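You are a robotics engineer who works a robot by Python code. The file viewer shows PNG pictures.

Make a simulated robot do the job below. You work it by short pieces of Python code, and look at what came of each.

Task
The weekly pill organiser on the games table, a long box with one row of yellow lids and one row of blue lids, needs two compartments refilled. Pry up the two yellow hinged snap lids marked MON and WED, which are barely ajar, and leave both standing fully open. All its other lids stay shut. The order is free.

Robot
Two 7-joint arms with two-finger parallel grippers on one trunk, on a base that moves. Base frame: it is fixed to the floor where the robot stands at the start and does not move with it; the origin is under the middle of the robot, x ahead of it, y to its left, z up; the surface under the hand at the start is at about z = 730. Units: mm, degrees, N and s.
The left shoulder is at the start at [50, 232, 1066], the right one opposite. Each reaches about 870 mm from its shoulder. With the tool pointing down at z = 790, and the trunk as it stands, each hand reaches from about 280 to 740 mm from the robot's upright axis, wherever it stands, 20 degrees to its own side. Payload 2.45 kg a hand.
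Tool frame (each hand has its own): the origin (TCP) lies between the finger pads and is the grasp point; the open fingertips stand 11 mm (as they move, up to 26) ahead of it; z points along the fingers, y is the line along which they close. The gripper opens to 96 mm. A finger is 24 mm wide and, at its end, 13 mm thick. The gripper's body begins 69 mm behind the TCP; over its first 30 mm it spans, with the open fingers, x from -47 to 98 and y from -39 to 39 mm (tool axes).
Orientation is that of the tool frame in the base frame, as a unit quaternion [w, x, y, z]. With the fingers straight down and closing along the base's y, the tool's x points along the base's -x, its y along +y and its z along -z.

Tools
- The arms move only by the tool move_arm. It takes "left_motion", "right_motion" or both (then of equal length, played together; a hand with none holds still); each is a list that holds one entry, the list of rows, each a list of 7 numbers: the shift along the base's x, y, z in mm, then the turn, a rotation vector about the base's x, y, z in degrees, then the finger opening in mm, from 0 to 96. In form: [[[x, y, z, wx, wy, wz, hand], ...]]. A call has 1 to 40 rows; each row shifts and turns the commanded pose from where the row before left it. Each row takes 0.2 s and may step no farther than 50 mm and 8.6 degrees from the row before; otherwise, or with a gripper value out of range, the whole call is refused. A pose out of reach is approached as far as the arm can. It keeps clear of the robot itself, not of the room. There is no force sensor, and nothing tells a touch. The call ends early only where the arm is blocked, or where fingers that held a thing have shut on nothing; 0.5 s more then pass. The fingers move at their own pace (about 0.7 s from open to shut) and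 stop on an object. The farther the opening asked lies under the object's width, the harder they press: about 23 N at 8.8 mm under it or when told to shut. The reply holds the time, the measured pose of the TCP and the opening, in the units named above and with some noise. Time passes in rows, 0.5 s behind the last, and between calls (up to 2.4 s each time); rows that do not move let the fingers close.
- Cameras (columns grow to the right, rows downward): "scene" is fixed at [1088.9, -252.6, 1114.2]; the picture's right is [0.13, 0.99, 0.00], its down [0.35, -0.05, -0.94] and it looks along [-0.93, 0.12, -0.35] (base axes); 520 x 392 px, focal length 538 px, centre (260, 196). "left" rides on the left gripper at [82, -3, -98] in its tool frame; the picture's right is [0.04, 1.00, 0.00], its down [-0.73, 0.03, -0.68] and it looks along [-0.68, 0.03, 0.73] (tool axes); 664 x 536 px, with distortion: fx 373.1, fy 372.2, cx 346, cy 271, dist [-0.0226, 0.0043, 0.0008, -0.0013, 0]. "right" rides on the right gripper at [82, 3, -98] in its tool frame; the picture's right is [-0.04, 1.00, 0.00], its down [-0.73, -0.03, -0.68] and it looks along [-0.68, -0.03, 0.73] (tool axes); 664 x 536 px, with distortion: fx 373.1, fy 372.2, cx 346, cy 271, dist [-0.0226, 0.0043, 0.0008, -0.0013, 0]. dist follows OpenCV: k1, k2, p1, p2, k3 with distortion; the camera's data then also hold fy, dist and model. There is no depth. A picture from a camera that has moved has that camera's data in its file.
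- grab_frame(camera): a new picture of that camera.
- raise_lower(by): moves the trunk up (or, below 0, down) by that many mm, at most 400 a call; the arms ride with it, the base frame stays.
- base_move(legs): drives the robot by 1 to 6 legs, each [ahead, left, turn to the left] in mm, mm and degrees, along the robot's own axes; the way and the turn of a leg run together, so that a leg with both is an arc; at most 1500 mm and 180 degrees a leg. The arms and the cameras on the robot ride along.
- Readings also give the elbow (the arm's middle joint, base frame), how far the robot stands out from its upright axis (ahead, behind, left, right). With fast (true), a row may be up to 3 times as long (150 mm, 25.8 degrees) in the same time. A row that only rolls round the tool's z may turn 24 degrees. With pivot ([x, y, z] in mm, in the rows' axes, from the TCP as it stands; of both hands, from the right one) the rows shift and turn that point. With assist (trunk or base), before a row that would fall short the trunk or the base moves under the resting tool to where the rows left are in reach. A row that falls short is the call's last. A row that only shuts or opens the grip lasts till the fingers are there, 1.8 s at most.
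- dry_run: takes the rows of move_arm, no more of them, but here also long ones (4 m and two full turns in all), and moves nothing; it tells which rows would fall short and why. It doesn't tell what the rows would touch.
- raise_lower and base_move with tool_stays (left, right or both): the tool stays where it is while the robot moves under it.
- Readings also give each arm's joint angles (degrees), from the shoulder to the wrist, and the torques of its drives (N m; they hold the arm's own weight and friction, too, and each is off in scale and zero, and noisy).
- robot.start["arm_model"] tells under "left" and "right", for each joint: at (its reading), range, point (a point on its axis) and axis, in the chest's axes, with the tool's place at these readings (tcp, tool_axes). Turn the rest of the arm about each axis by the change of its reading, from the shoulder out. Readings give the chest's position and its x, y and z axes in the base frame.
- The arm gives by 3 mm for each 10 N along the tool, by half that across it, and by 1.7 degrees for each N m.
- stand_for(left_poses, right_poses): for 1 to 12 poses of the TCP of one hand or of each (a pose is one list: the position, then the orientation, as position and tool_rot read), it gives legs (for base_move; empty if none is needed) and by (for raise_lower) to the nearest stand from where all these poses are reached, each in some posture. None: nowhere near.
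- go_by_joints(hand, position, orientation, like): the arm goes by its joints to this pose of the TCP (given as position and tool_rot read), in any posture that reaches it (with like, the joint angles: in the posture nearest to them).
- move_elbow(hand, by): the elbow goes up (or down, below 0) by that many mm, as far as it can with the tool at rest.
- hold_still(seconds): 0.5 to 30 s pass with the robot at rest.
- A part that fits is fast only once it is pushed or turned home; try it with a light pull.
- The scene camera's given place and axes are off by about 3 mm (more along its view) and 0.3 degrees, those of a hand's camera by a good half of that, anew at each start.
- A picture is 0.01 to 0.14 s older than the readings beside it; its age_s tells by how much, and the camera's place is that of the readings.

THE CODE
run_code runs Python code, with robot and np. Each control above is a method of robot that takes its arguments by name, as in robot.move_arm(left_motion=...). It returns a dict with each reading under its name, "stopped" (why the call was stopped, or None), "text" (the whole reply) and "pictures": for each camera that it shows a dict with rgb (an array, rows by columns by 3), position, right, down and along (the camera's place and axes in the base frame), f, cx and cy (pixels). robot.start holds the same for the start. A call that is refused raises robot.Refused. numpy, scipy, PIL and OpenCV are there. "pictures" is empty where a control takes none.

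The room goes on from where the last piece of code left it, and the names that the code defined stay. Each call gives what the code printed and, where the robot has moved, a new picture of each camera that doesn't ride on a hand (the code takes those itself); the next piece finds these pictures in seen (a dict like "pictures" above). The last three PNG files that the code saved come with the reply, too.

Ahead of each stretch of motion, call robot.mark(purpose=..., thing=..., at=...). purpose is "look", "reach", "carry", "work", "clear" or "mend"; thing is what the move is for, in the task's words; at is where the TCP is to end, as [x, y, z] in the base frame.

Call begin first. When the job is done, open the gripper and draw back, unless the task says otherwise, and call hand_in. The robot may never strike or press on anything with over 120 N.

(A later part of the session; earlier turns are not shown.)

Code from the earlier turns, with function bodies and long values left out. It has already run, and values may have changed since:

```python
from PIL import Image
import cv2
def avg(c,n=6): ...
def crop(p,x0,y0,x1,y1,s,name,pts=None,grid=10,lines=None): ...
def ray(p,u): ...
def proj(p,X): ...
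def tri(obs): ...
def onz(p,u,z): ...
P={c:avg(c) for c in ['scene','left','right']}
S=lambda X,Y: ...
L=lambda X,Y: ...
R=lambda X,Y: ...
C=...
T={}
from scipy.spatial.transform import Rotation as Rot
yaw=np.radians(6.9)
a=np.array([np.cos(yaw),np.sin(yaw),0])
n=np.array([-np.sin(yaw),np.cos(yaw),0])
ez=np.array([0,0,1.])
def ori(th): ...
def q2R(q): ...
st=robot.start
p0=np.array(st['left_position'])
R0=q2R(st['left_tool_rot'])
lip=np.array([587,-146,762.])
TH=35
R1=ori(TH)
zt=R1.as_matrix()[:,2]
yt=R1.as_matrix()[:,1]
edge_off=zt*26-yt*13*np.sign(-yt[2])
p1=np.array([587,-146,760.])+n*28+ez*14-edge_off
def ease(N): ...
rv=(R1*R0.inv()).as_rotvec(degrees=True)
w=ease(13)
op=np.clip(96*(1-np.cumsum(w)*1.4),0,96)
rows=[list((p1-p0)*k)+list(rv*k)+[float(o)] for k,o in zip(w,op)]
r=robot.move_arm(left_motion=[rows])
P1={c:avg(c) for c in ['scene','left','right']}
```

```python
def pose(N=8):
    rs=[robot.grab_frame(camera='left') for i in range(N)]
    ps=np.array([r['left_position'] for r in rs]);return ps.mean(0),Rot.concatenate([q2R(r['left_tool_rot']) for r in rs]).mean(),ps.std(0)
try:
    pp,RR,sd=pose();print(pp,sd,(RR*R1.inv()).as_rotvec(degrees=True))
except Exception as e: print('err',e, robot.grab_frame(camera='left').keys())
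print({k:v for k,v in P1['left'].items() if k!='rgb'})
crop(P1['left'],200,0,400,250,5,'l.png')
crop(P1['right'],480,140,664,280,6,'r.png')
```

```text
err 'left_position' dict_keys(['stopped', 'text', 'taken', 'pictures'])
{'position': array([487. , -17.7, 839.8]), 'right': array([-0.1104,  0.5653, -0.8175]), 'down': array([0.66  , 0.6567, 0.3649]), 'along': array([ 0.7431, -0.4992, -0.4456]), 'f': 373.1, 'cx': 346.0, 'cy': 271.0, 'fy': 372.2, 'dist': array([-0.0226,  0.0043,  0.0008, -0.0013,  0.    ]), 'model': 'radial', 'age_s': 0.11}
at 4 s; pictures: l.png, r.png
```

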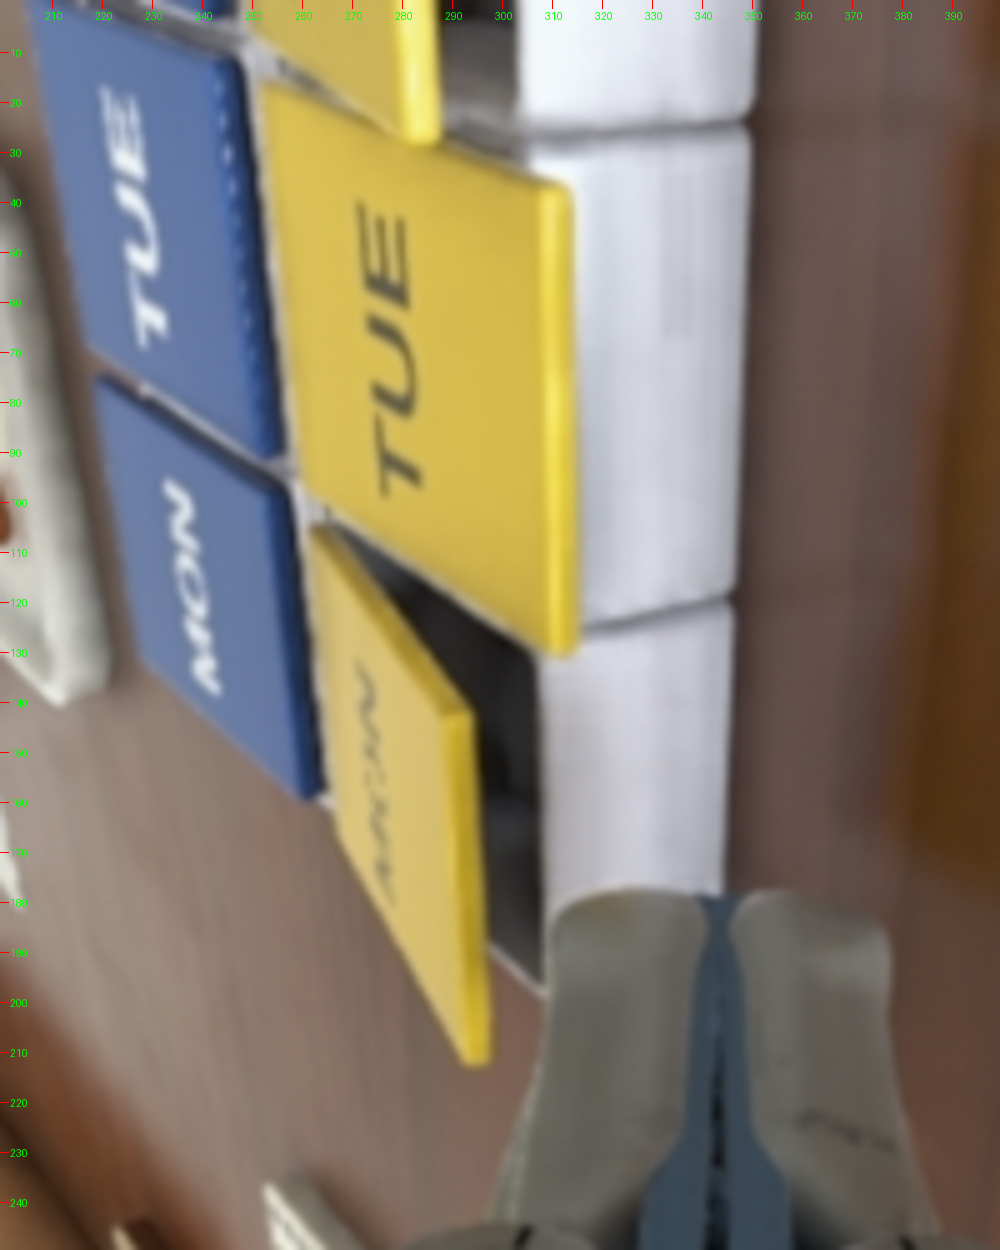

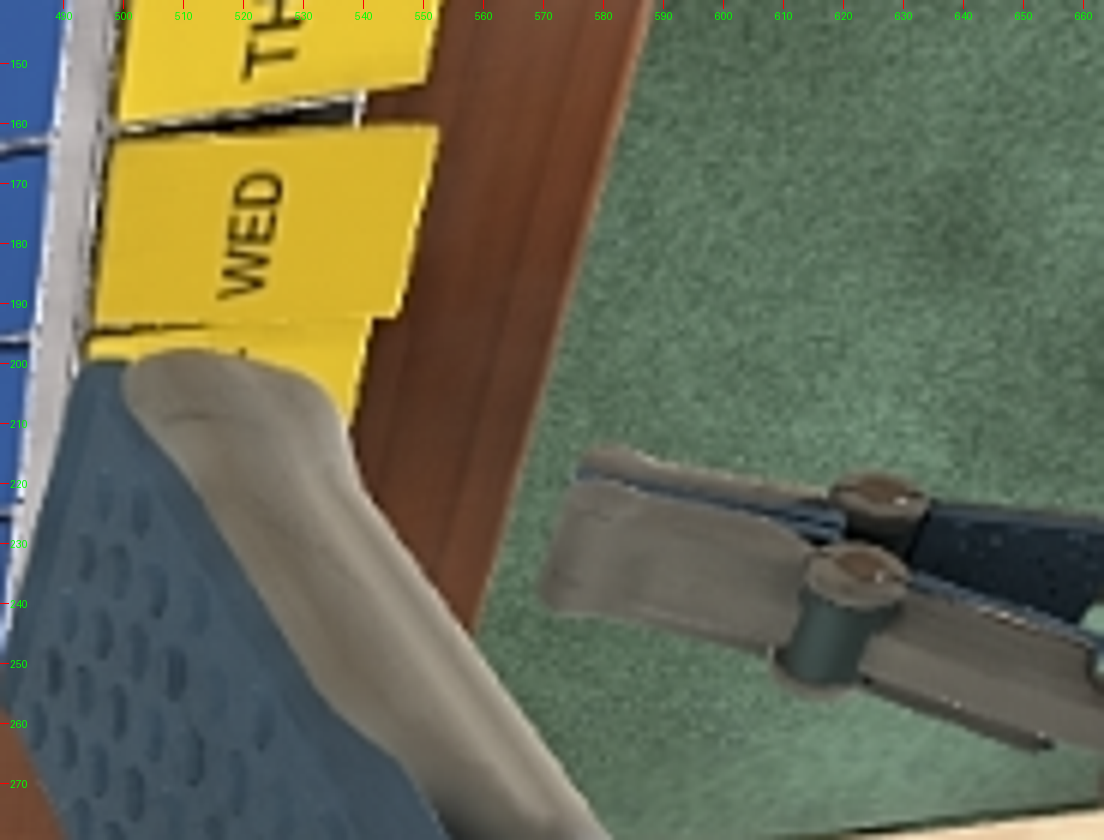

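```python
from scipy.optimize import least_squares
Pt=np.array(r['left_position']);Rt=q2R(r['left_tool_rot']).as_matrix()
cams={'S':P['scene'],'L':P['left'],'R':P['right'],'M':P1['left']}
s_=lambda X,Y:('S',np.array([180+X/9-.5,270+Y/9-.5]))
s2_=lambda X,Y:('S',np.array([230+X/7-.5,260+Y/7-.5]))
l_=lambda X,Y:('L',np.array([X/5-.5,Y/5-.5]))
r_=lambda X,Y:('R',np.array([420+X/4-.5,Y/4-.5]))
r2_=lambda X,Y:('R',np.array([480+X/6-.5,140+Y/6-.5]))
m_=lambda X,Y:('M',np.array([200+X/5-.5,Y/5-.5]))
m2_=lambda X,Y:('M',np.array([X/2-.5,Y/2-.5]))
# lid: (row +1 yellow, day, side +-1 along a, tip 0/1, under 0/1)
OB=[(('lid',-1,0,1,1,0),[s_(172,795),l_(497,1017),r_(75,1021),m_(140,657)]),
(('lid',-1,0,1,0,0),[s_(608,728),l_(703,998),m_(302,800)]),
(('lid',-1,0,-1,1,0),[s_(130,605),l_(415,877),r_(75,927),m_(95,378)]),
(('lid',-1,1,-1,1,0),[s_(85,424),l_(313,712),r_(76,812)]),
(('lid',-1,1,1,1,0),[m_(86,345)]),
(('lid',-1,2,-1,1,0),[s_(48,263),l_(197,518),r_(76,689)]),
(('lid',-1,3,-1,1,0),[s_(17,118),l_(62,297),r_(76,543)]),
(('lid',-1,5,-1,1,0),[r_(77,180)]),
(('lid',1,5,-1,1,0),[r_(635,87)]),
(('lid',1,2,-1,0,0),[s_(497,200),l_(493,492),r_(315,652)]),
(('lid',1,2,1,0,0),[s_(556,339),l_(578,667),r_(303,778)]),
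(('lid',1,2,-1,1,0),[s_(843,88),l_(708,477),r_(533,645)]),
(('lid',1,2,1,1,0),[s_(917,222),l_(788,662),r_(507,770),m_(408,146)]),
(('lid',1,2,1,1,1),[m_(441,144)]),
(('lid',1,1,-1,1,0),[s_(937,306),l_(820,662),m_(542,184)]),
(('lid',1,1,-1,1,1),[m_(573,182)]),
(('lid',1,1,1,1,0),[m_(551,659),l_(882,824)]),
(('lid',1,1,1,1,1),[m_(579,655)]),
(('lid',1,1,-1,0,0),[m_(260,84),s_(562,355),l_(590,686)]),
(('lid',1,3,-1,1,0),[s_(775,18),l_(645,233),r_(553,472)]),
(('lid',1,3,1,1,0),[l_(728,440),r_(525,614)]),
(('lid',1,3,-1,0,0),[s_(440,62),l_(380,263),r_(334,503)]),
(('lid',1,0,-1,1,0),[s_(1020,402),l_(868,853),m_(445,714)]),
(('lid',1,0,-1,1,1),[m_(474,709)]),
(('lid',1,0,1,1,0),[s_(1108,557),m_(466,1067)]),
(('lid',1,0,1,1,1),[s_(1111,574),m_(491,1063)]),
(('lid',1,0,-1,0,0),[s_(630,527),l_(677,858),m_(308,528)]),
(('lid',1,0,1,0,0),[s_(702,708),l_(745,997),m_(336,830)]),
(('wall',0,1),[s_(1050,822),l_(957,930)]),
(('wall',0,0),[s_(1054,680),m_(548,1000)]),
(('wall',1,1),[m_(736,595),l_(897,785)]),
(('wall',2,1),[m_(752,120),l_(829,612)]),
(('wall',2,0),[m_(522,135)]),
(('wall',3,1),[l_(749,422)]),
(('pad',1),[m_(715,895),r2_(578,470)]),
(('pad',-1),[s2_(730,415)]),
(('kn',1,-1),[m2_(596,517),r2_(858,567)]),
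(('kn',1,1),[m2_(775,523),r2_(878,490)]),
(('kn',-1,-1),[s2_(922,192)]),
(('kn',-1,1),[s2_(998,287)]),
]
names=['ox','oy','oz','yaw','pitch','w','h','Ln','aj','t','wall','tz','tip','kx','ky','kz']
x0=np.array([595,-200,757,6.9,39.5,36.5,4,52,12,2.5,50,730,24,14,15,-25]+[0]*24,float)
def pt(k,g):
    y=np.radians(g['yaw']);a=np.array([np.cos(y),np.sin(y),0]);n=np.array([-a[1],a[0],0]);O=np.array([g['ox'],g['oy'],g['oz']])
    if k[0]=='lid':
        _,row,d,s,tip,un=k;an=np.radians(g['aj']) if row==1 and d in(0,2) else 0
        e=row*n*np.cos(an)+ez*np.sin(an);u=-row*n*np.sin(an)+ez*np.cos(an)
        return O+a*(-d*g['pitch']+s*g['w']/2)+row*n*g['h']-ez*g['t']/2+e*g['Ln']*tip+u*g['t']*(.5-un)
    if k[0]=='wall':
        X=O+a*g['pitch']*(.5-k[1])+n*g['wall'];X[2]=g['tz'] if k[2] else g['oz']-g['t'];return X
    if k[0]=='pad': return Pt+Rt@np.array([11.5*k[1],0,g['tip']])
    if k[0]=='kn': return Pt+Rt@np.array([g['kx']*k[1],g['ky']*k[2],g['kz']])
def adj(p,d):
    q=dict(p);M=Rot.from_rotvec(d[3:],degrees=True).as_matrix();q['position']=p['position']+d[:3]
    for k in['right','down','along']:q[k]=M@p[k]
    return q
sig=np.array([3.5]*3+[.3]*3+[2]*3+[.3]*3+[2]*3+[.3]*3+[1.7]*3+[.2]*3)
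def res(x):
    g=dict(zip(names,x));cc={c:adj(cams[c],x[16+6*i:22+6*i]) for i,c in enumerate('SLRM')}
    o=[]
    for k,obs in OB:
        X=pt(k,g)
        for c,u in obs:o+=list((proj(cc[c],X)-u)/.5)
    return np.r_[o,x[16:]/sig]
f=least_squares(res,x0,loss='soft_l1');g=dict(zip(names,f.x))
sd=np.sqrt(np.diag(np.linalg.inv(f.jac.T@f.jac)))
for i,k in enumerate(names):print(k,round(g[k],2),round(sd[i],2))
print(f.x[16:].reshape(4,6).round(2),np.sqrt(np.mean(f.fun[:-24]**2))*.5,np.abs(f.fun).max()*.5)
cc={c:adj(cams[c],f.x[16+6*i:22+6*i]) for i,c in enumerate('SLRM')}
def fbox(Pt,Rt,tip):
    return [[Pt+Rt@np.array(v) for v in [(x,-13,-15),(x,-13,tip),(x,13,tip),(x,13,-15)]] for x in(12,-12)]
crop(P1['scene'],230,260,400,385,7,'s.png',lines=[proj(cc['S'],np.array(l)) for l in fbox(Pt,Rt,g['tip'])],pts=[proj(cc['S'],pt(k,g)) for k,_ in OB])
crop(P1['left'],200,0,420,280,4,'l.png',lines=[proj(cc['M'],np.array(l)) for l in fbox(Pt,Rt,g['tip'])],pts=[proj(cc['M'],pt(k,g)) for k,_ in OB])
```

```text
ox 600.71 0.41
oy -203.82 1.39
oz 753.41 0.91
yaw 7.07 0.14
pitch 40.11 0.15
w 36.82 0.19
h 5.74 0.17
Ln 51.34 0.26
aj 12.05 0.17
t 2.65 0.16
wall 49.05 0.32
tz 728.06 0.98
tip 25.7 1.64
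kx 12.14 0.36
ky 12.47 0.13
kz -21.12 1.57
[[ 1.4  -0.48 -3.21 -0.29 -0.4   0.06]
 [ 3.39  1.93  2.05 -0.24  0.18 -0.09]
 [ 0.17 -0.42 -0.69 -0.1  -0.02  0.12]
 [ 1.15  0.81 -2.65 -0.03 -0.07  0.03]] 0.48150699637061367 1.9110501732428133
at 4 s; pictures: s.png, l.png
```

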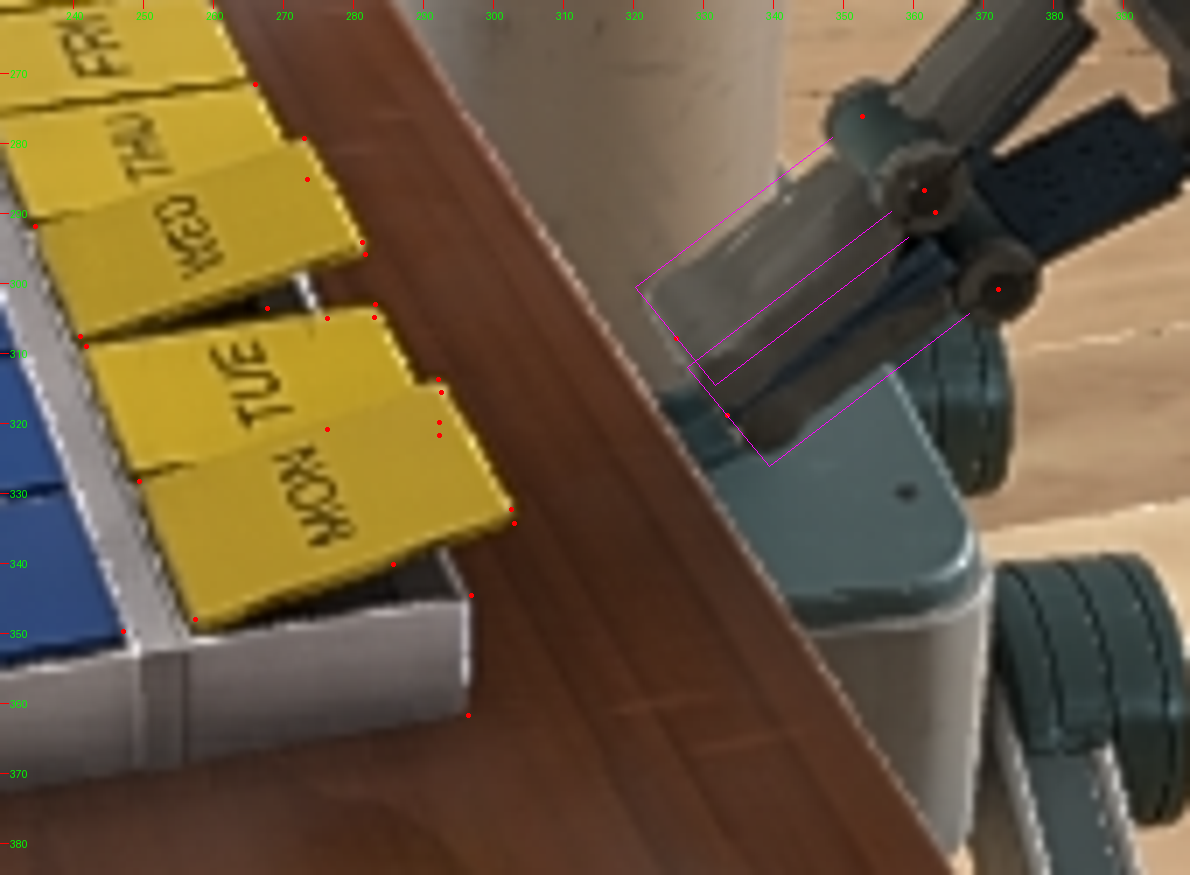

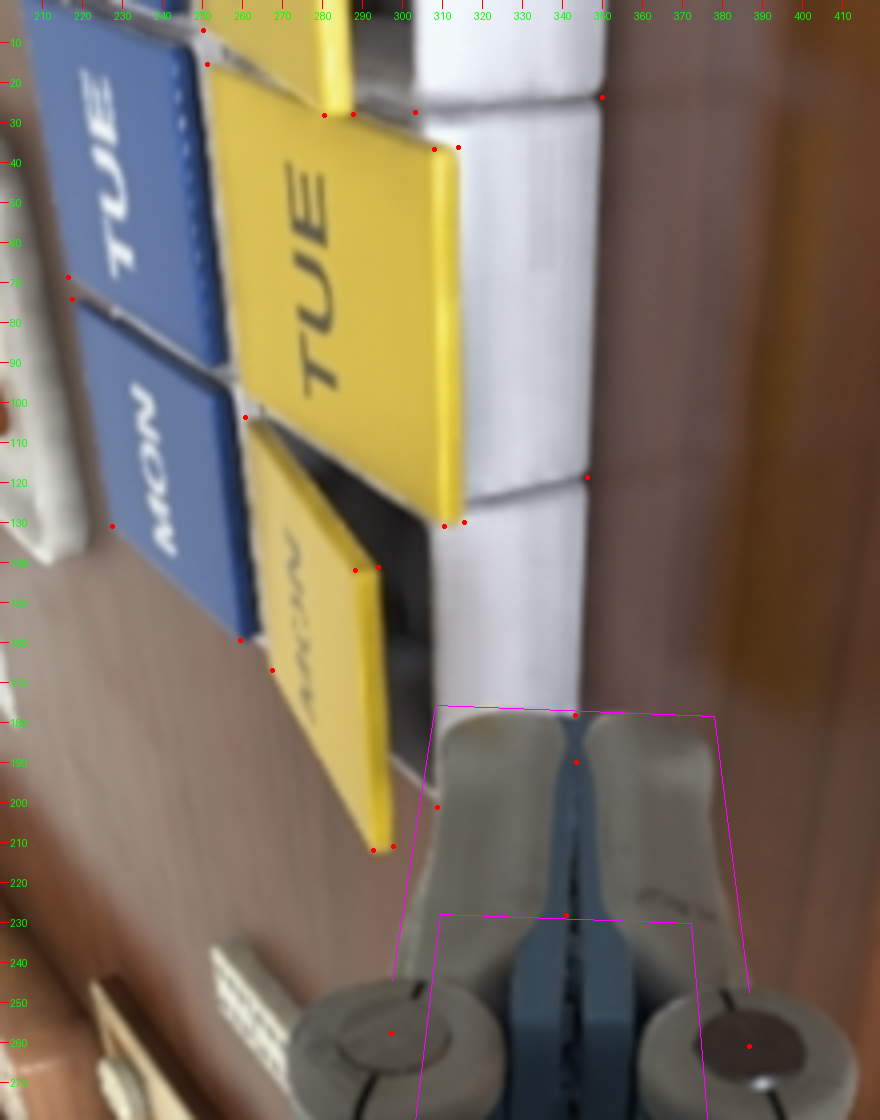

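```python
yaw=np.radians(g['yaw']);a=np.array([np.cos(yaw),np.sin(yaw),0]);n=np.array([-a[1],a[0],0])
O=np.array([g['ox'],g['oy'],0]);B=np.stack([a,n,ez],1)
eoff=np.array([0,-13,g['tip']])
def Eof(r):
    return B.T@(np.array(r['left_position'])+q2R(r['left_tool_rot']).apply(eoff)-O)
def tcp_of(E): return O+B@np.array(E,float)-Rt@eoff
def go(pts,purpose,thing,E0=None,end=None):
    global r
    E=Eof(r) if E0 is None else np.array(E0,float)
    pts=np.array(pts,float);d=np.diff(np.vstack([E,pts]),axis=0)@B.T
    robot.mark(purpose=purpose,thing=thing,at=tcp_of(pts[-1] if end is None else end).round(1).tolist())
    r=robot.move_arm(left_motion=[[list(v)+[0,0,0,0] for v in d]])
    print('stopped',r['stopped'],'E',Eof(r).round(1),'want',pts[-1].round(1),r['left_position'],r['left_tool_rot'],r['left_joint torques'])
def look(box=(190,240,350,385)):
    global Q
    Q={c:avg(c,4) for c in ['scene','left','right']}
    crop(Q['scene'],*box,7,'s.png')
    crop(Q['left'],150,0,470,320,3,'l.png')
    crop(Q['right'],420,110,620,280,5,'r.png')
print(Eof(r))
go([(0,85,769),(0,76,761),(0,66,756),(0,57,754.7),(0,51.5,754.7),(0,49.5,754.7)],'reach','yellow MON lid')
look()
```

```text
[ -8.72841992  90.08644747 774.3518423 ]
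stopped None E [-2.000e-01  4.930e+01  7.553e+02] want [  0.   49.5 754.7] [591.1, -126.6, 759.4] [0.028, -0.052, 0.886, -0.46] [15.99, -4.01, 9.71, 4.36, 0.61, 1.29, 0.24]
at 5 s; pictures: scene, s.png, l.png, r.png
```

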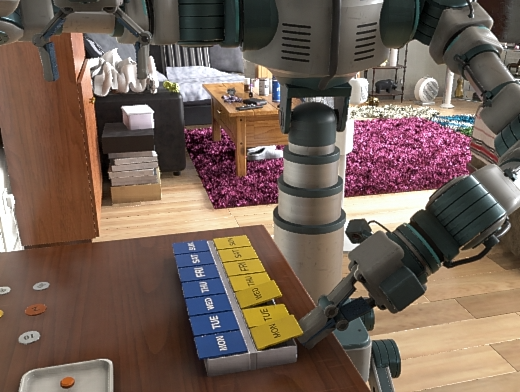

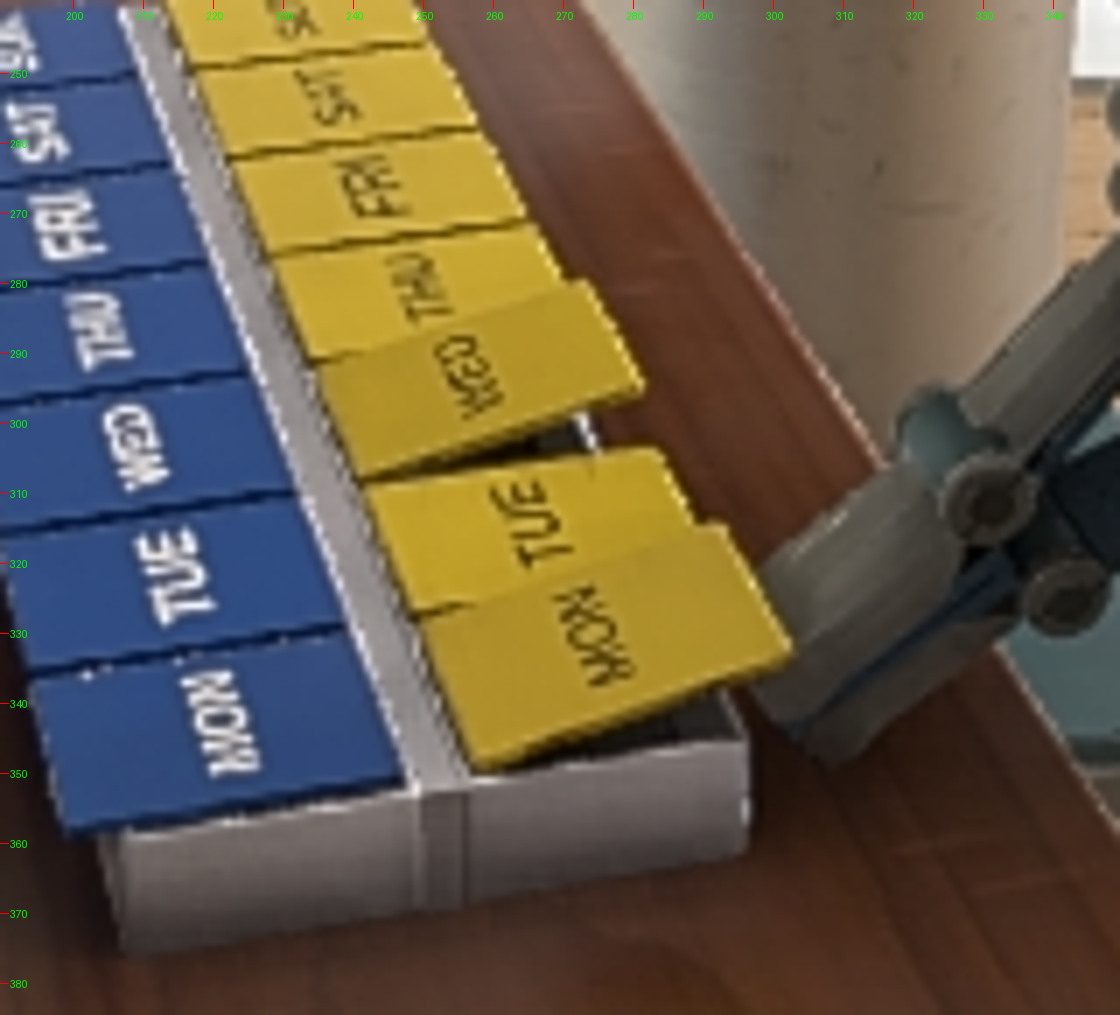

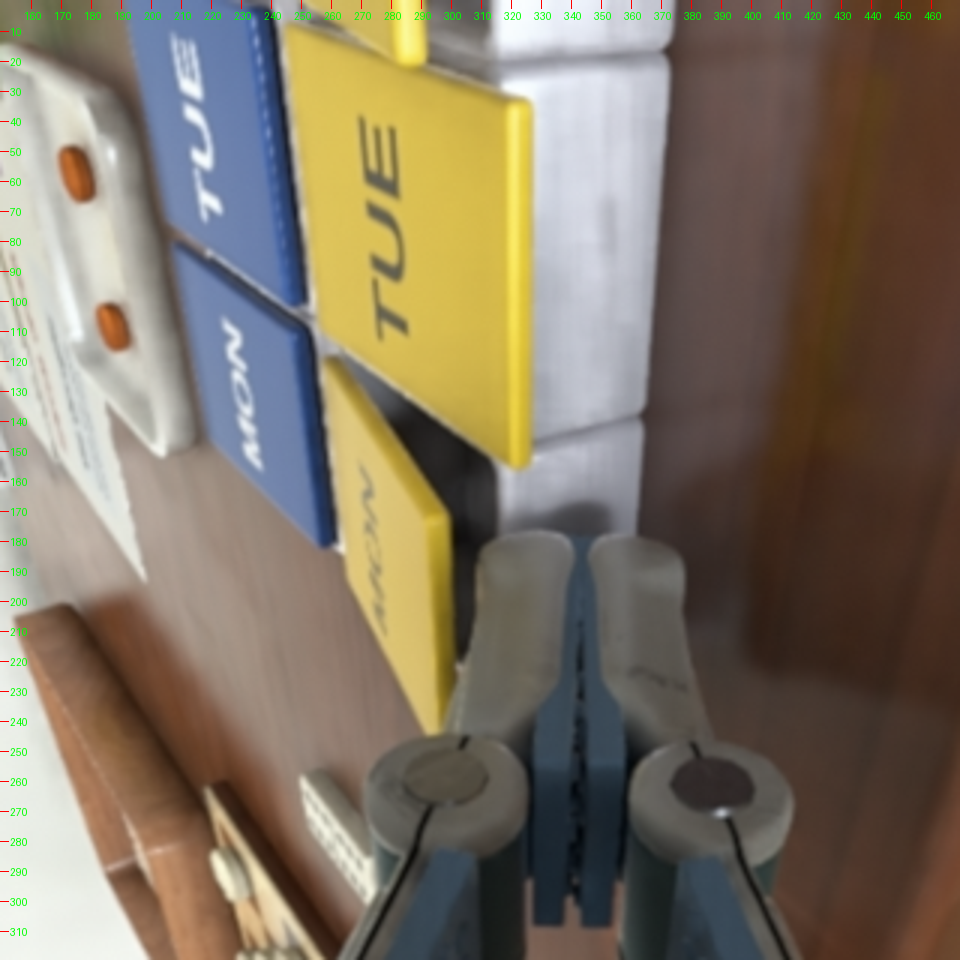

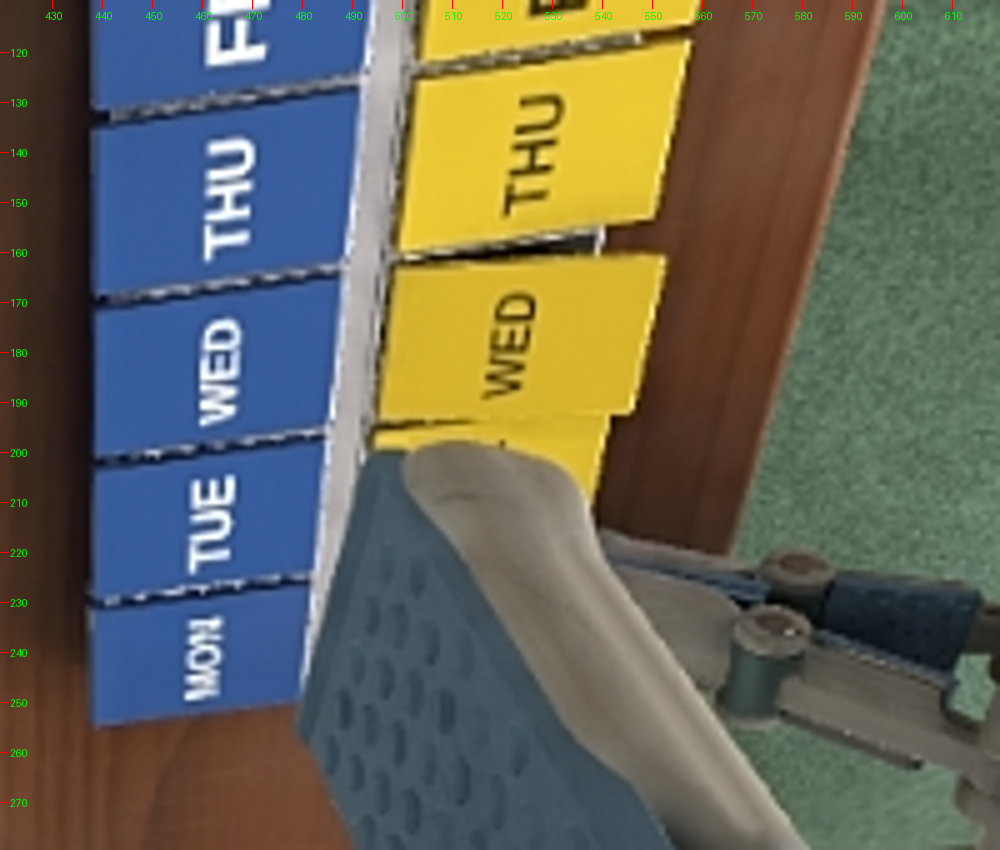

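```python
HN,HZ=g['h'],g['oz']-g['t']/2
def arc(aa,phs,rs):
    rs=np.broadcast_to(rs,len(phs))
    return [(aa,HN+q*np.cos(np.radians(p)),HZ+q*np.sin(np.radians(p))) for p,q in zip(phs,rs)]
go(arc(0,[9,15,22,30,39,48,57,66,74,80],[42.3,41,40.5,40,40,40,40,40,40,40]),'work','yellow MON lid')
look()
```

```text
stopped None E [  1.3  12.3 792.1] want [  0.   12.7 791.5] [597.1, -163.2, 796.2] [0.028, -0.052, 0.886, -0.46] [16.02, -5.31, 9.52, 4.41, 0.49, 1.39, 0.16]
at 8 s; pictures: scene, s.png, l.png, r.png
```

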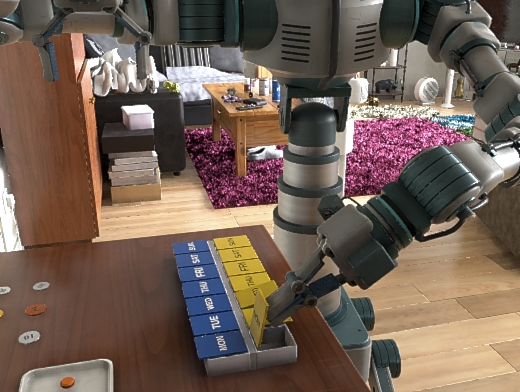

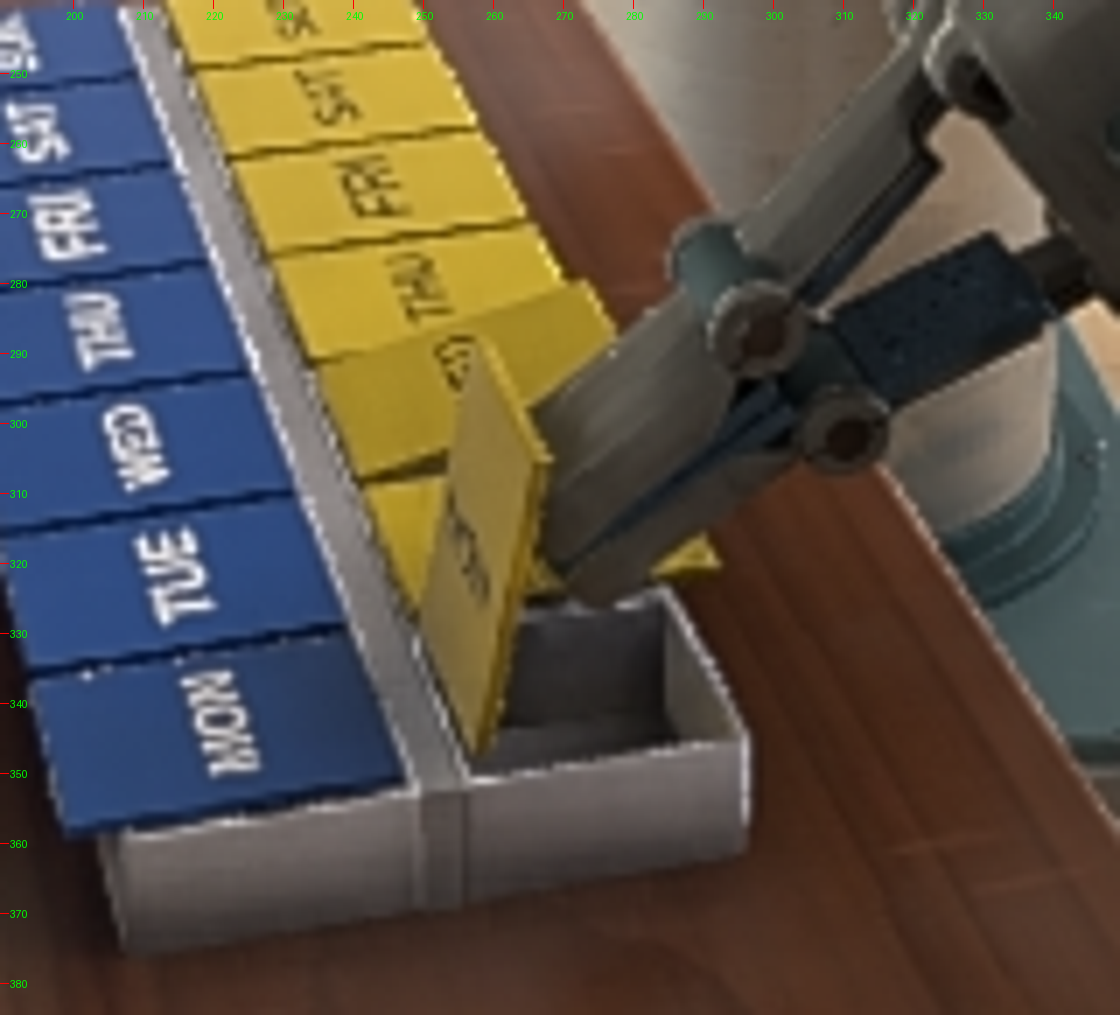

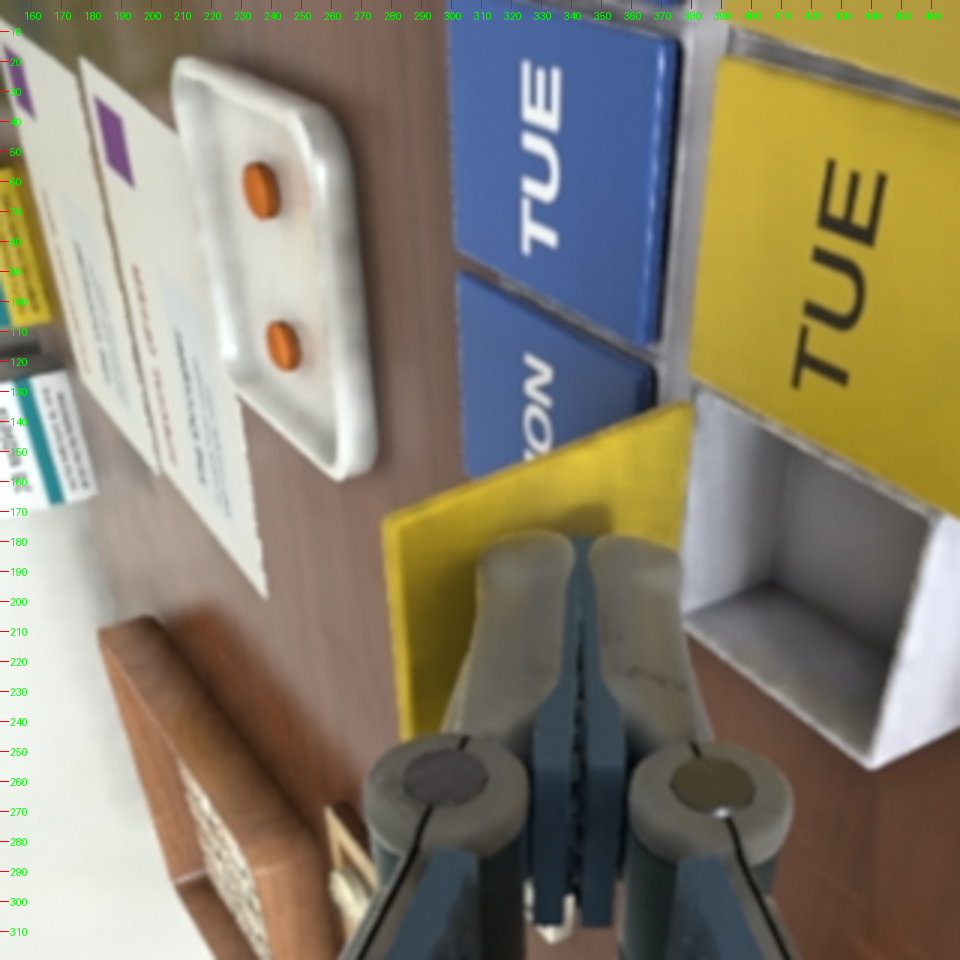

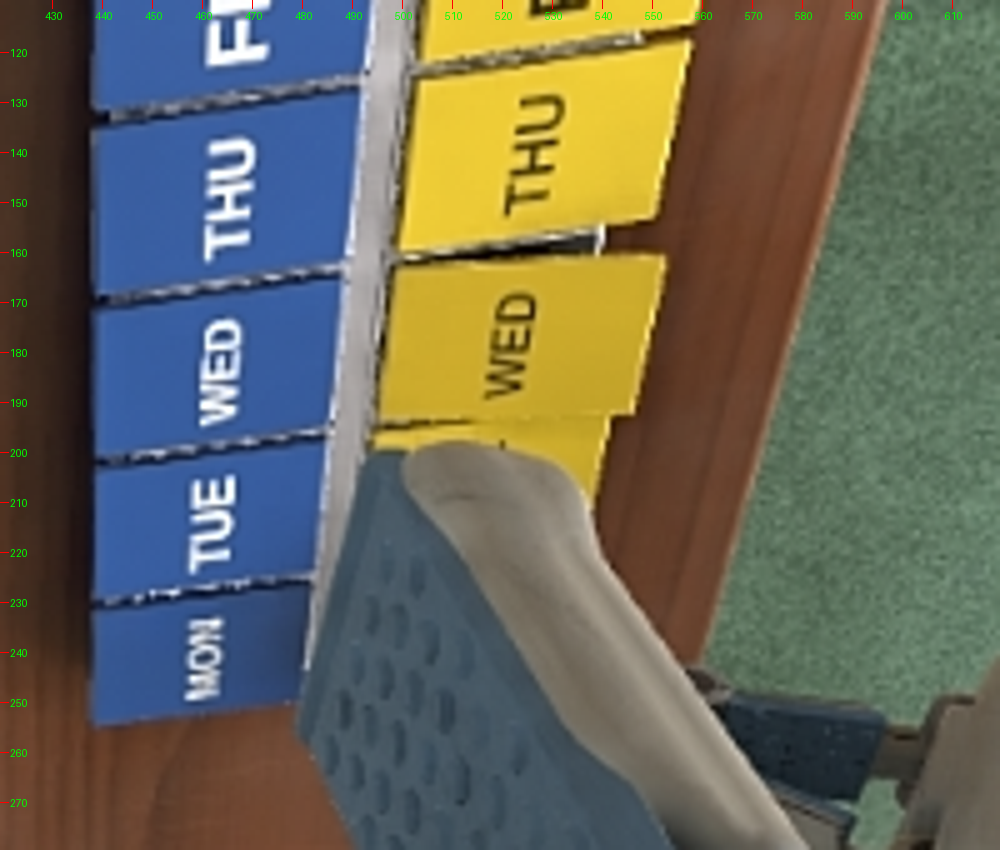

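```python
def shift(c,box,ref=None):
    x0,y0,x1,y1=box;ref=ref or P
    A=cv2.cvtColor(ref[c]['rgb'],cv2.COLOR_RGB2GRAY).astype(np.float32);Bq=cv2.cvtColor(Q[c]['rgb'],cv2.COLOR_RGB2GRAY).astype(np.float32)
    W=np.array([[1,0,x0],[0,1,y0]],np.float32)
    _,W=cv2.findTransformECC(A[y0:y1,x0:x1].copy(),Bq,W,cv2.MOTION_TRANSLATION,(3,100,1e-6),None,3)
    return (W[:,2]-[x0,y0]).round(2)
def boxshift(): print('box shift px: MON end',shift('scene',(195,333,228,372)),'SUN end',shift('scene',(168,238,205,262)))
def lidpts(d,an):
    an=np.radians(an);e=n*np.cos(an)+ez*np.sin(an)
    return np.array([O+a*(-d*g['pitch']+s*g['w']/2)+n*HN+ez*HZ+e*g['Ln']*t for s,t in[(1,0),(1,1),(-1,1),(-1,0)]])
def angles(d,box=(205,265,305,365)):
    crop(Q['scene'],*box,10,'s.png',pts=[proj(cc['S'],lidpts(d,an)[1]) for an in range(70,150,10)]+[proj(cc['S'],lidpts(d,90)[0])],lines=[proj(cc['S'],lidpts(d,90)[:2])])
boxshift()
go(arc(.8,[88,95,101],41),'work','yellow MON lid',E0=(.8,12.5,791.9))
look();boxshift();angles(0)
```

```text
box shift px: MON end [-0.11  0.  ] SUN end [-0.02 -0.06]
stopped None E [ 4.000e-01 -2.700e+00  7.924e+02] want [  0.8  -2.1 792.3] [598.1, -178.2, 796.5] [0.028, -0.052, 0.886, -0.46] [16.42, -4.58, 9.64, 4.95, 0.59, 1.45, 0.11]
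box shift px: MON end [-8.34  0.59] SUN end [-0.01 -0.31]
at 9 s; pictures: scene, l.png, r.png, s.png
```

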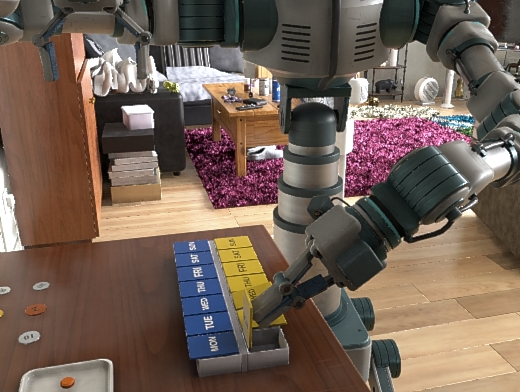

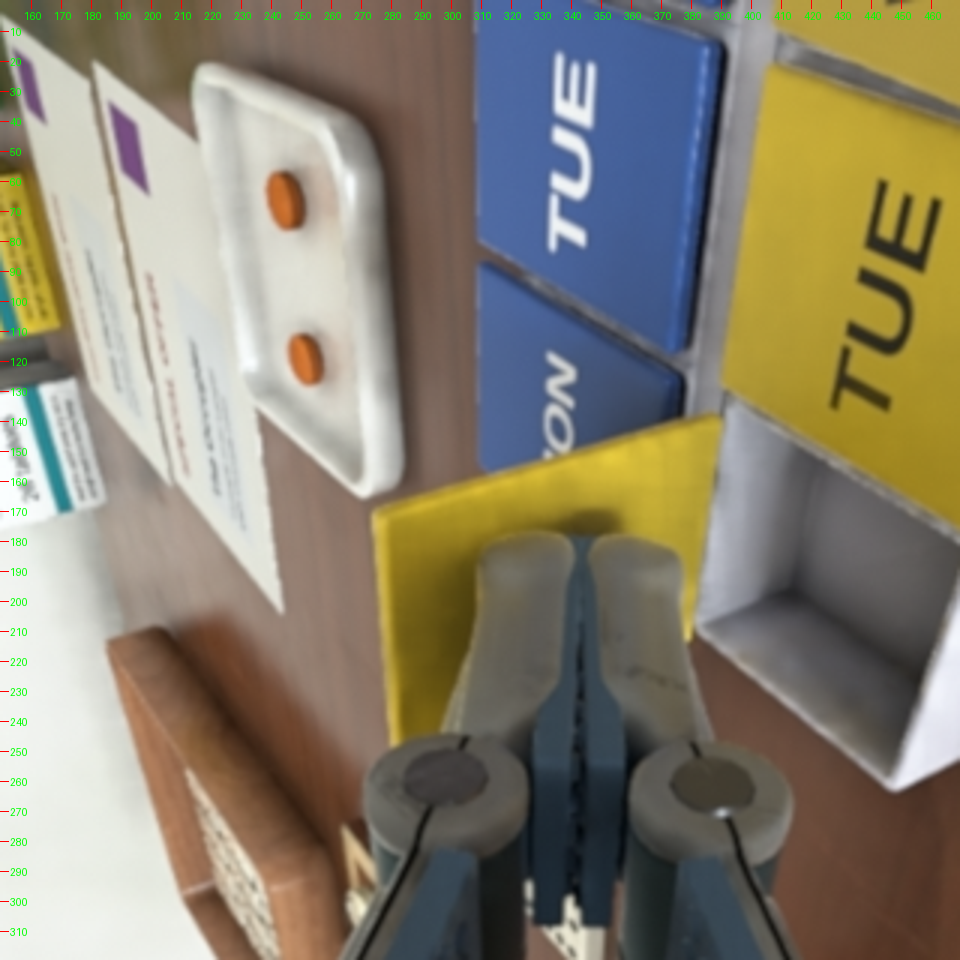

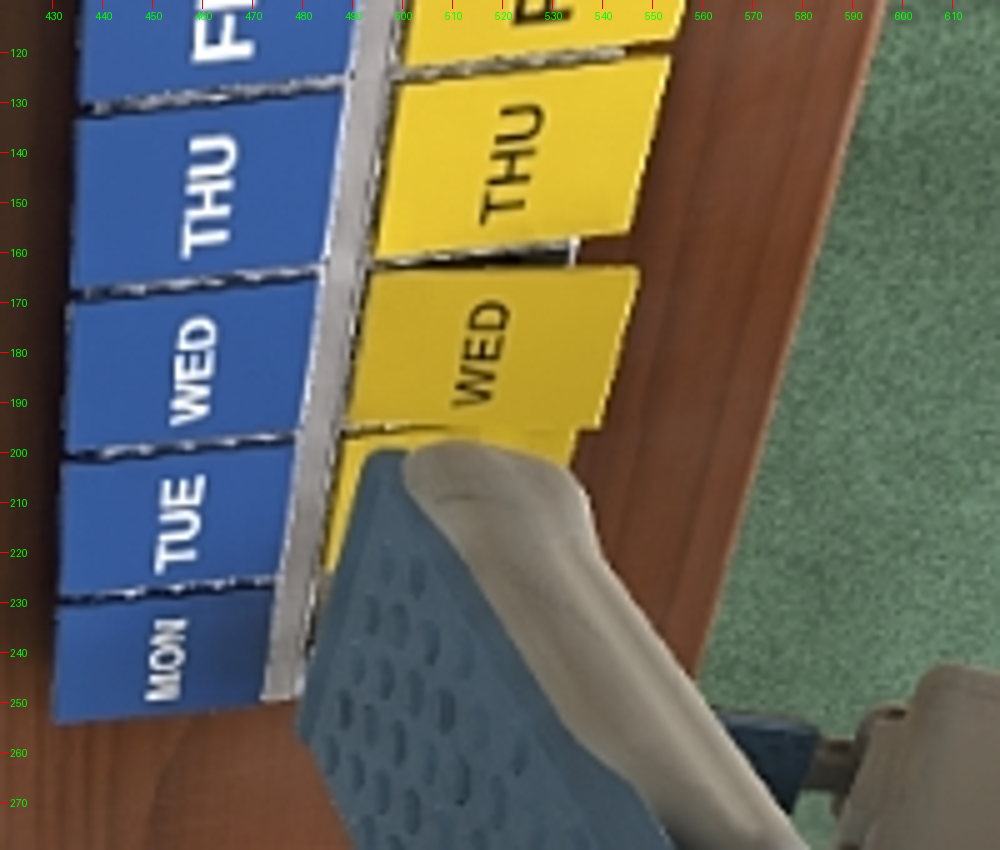

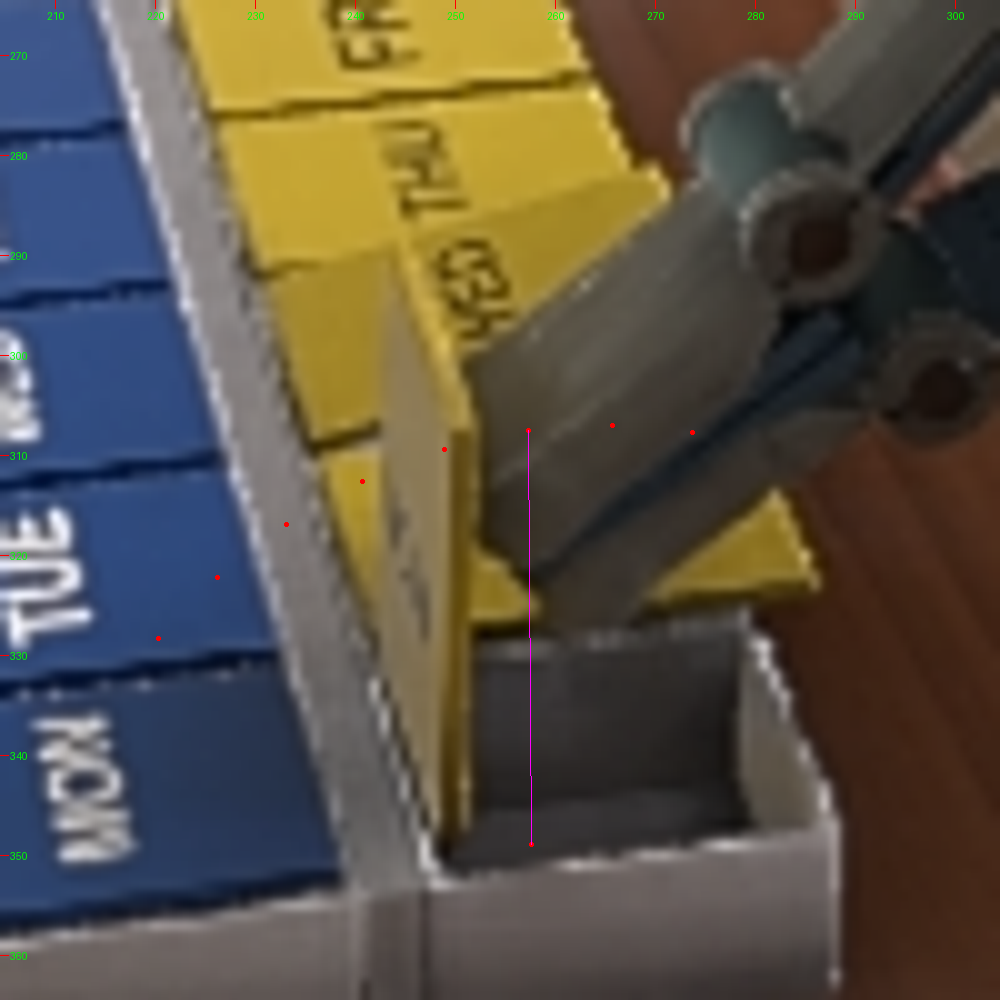

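```python
Q={c:avg(c,10) for c in ['scene','left','right']};Q2=Q
crop(Q['left'],260,0,540,280,4,'l.png')
crop(Q['scene'],180,270,315,385,9,'s.png')
crop(Q['right'],420,0,610,270,4,'r.png')
```

```text
at 9 s; pictures: l.png, s.png, r.png
```

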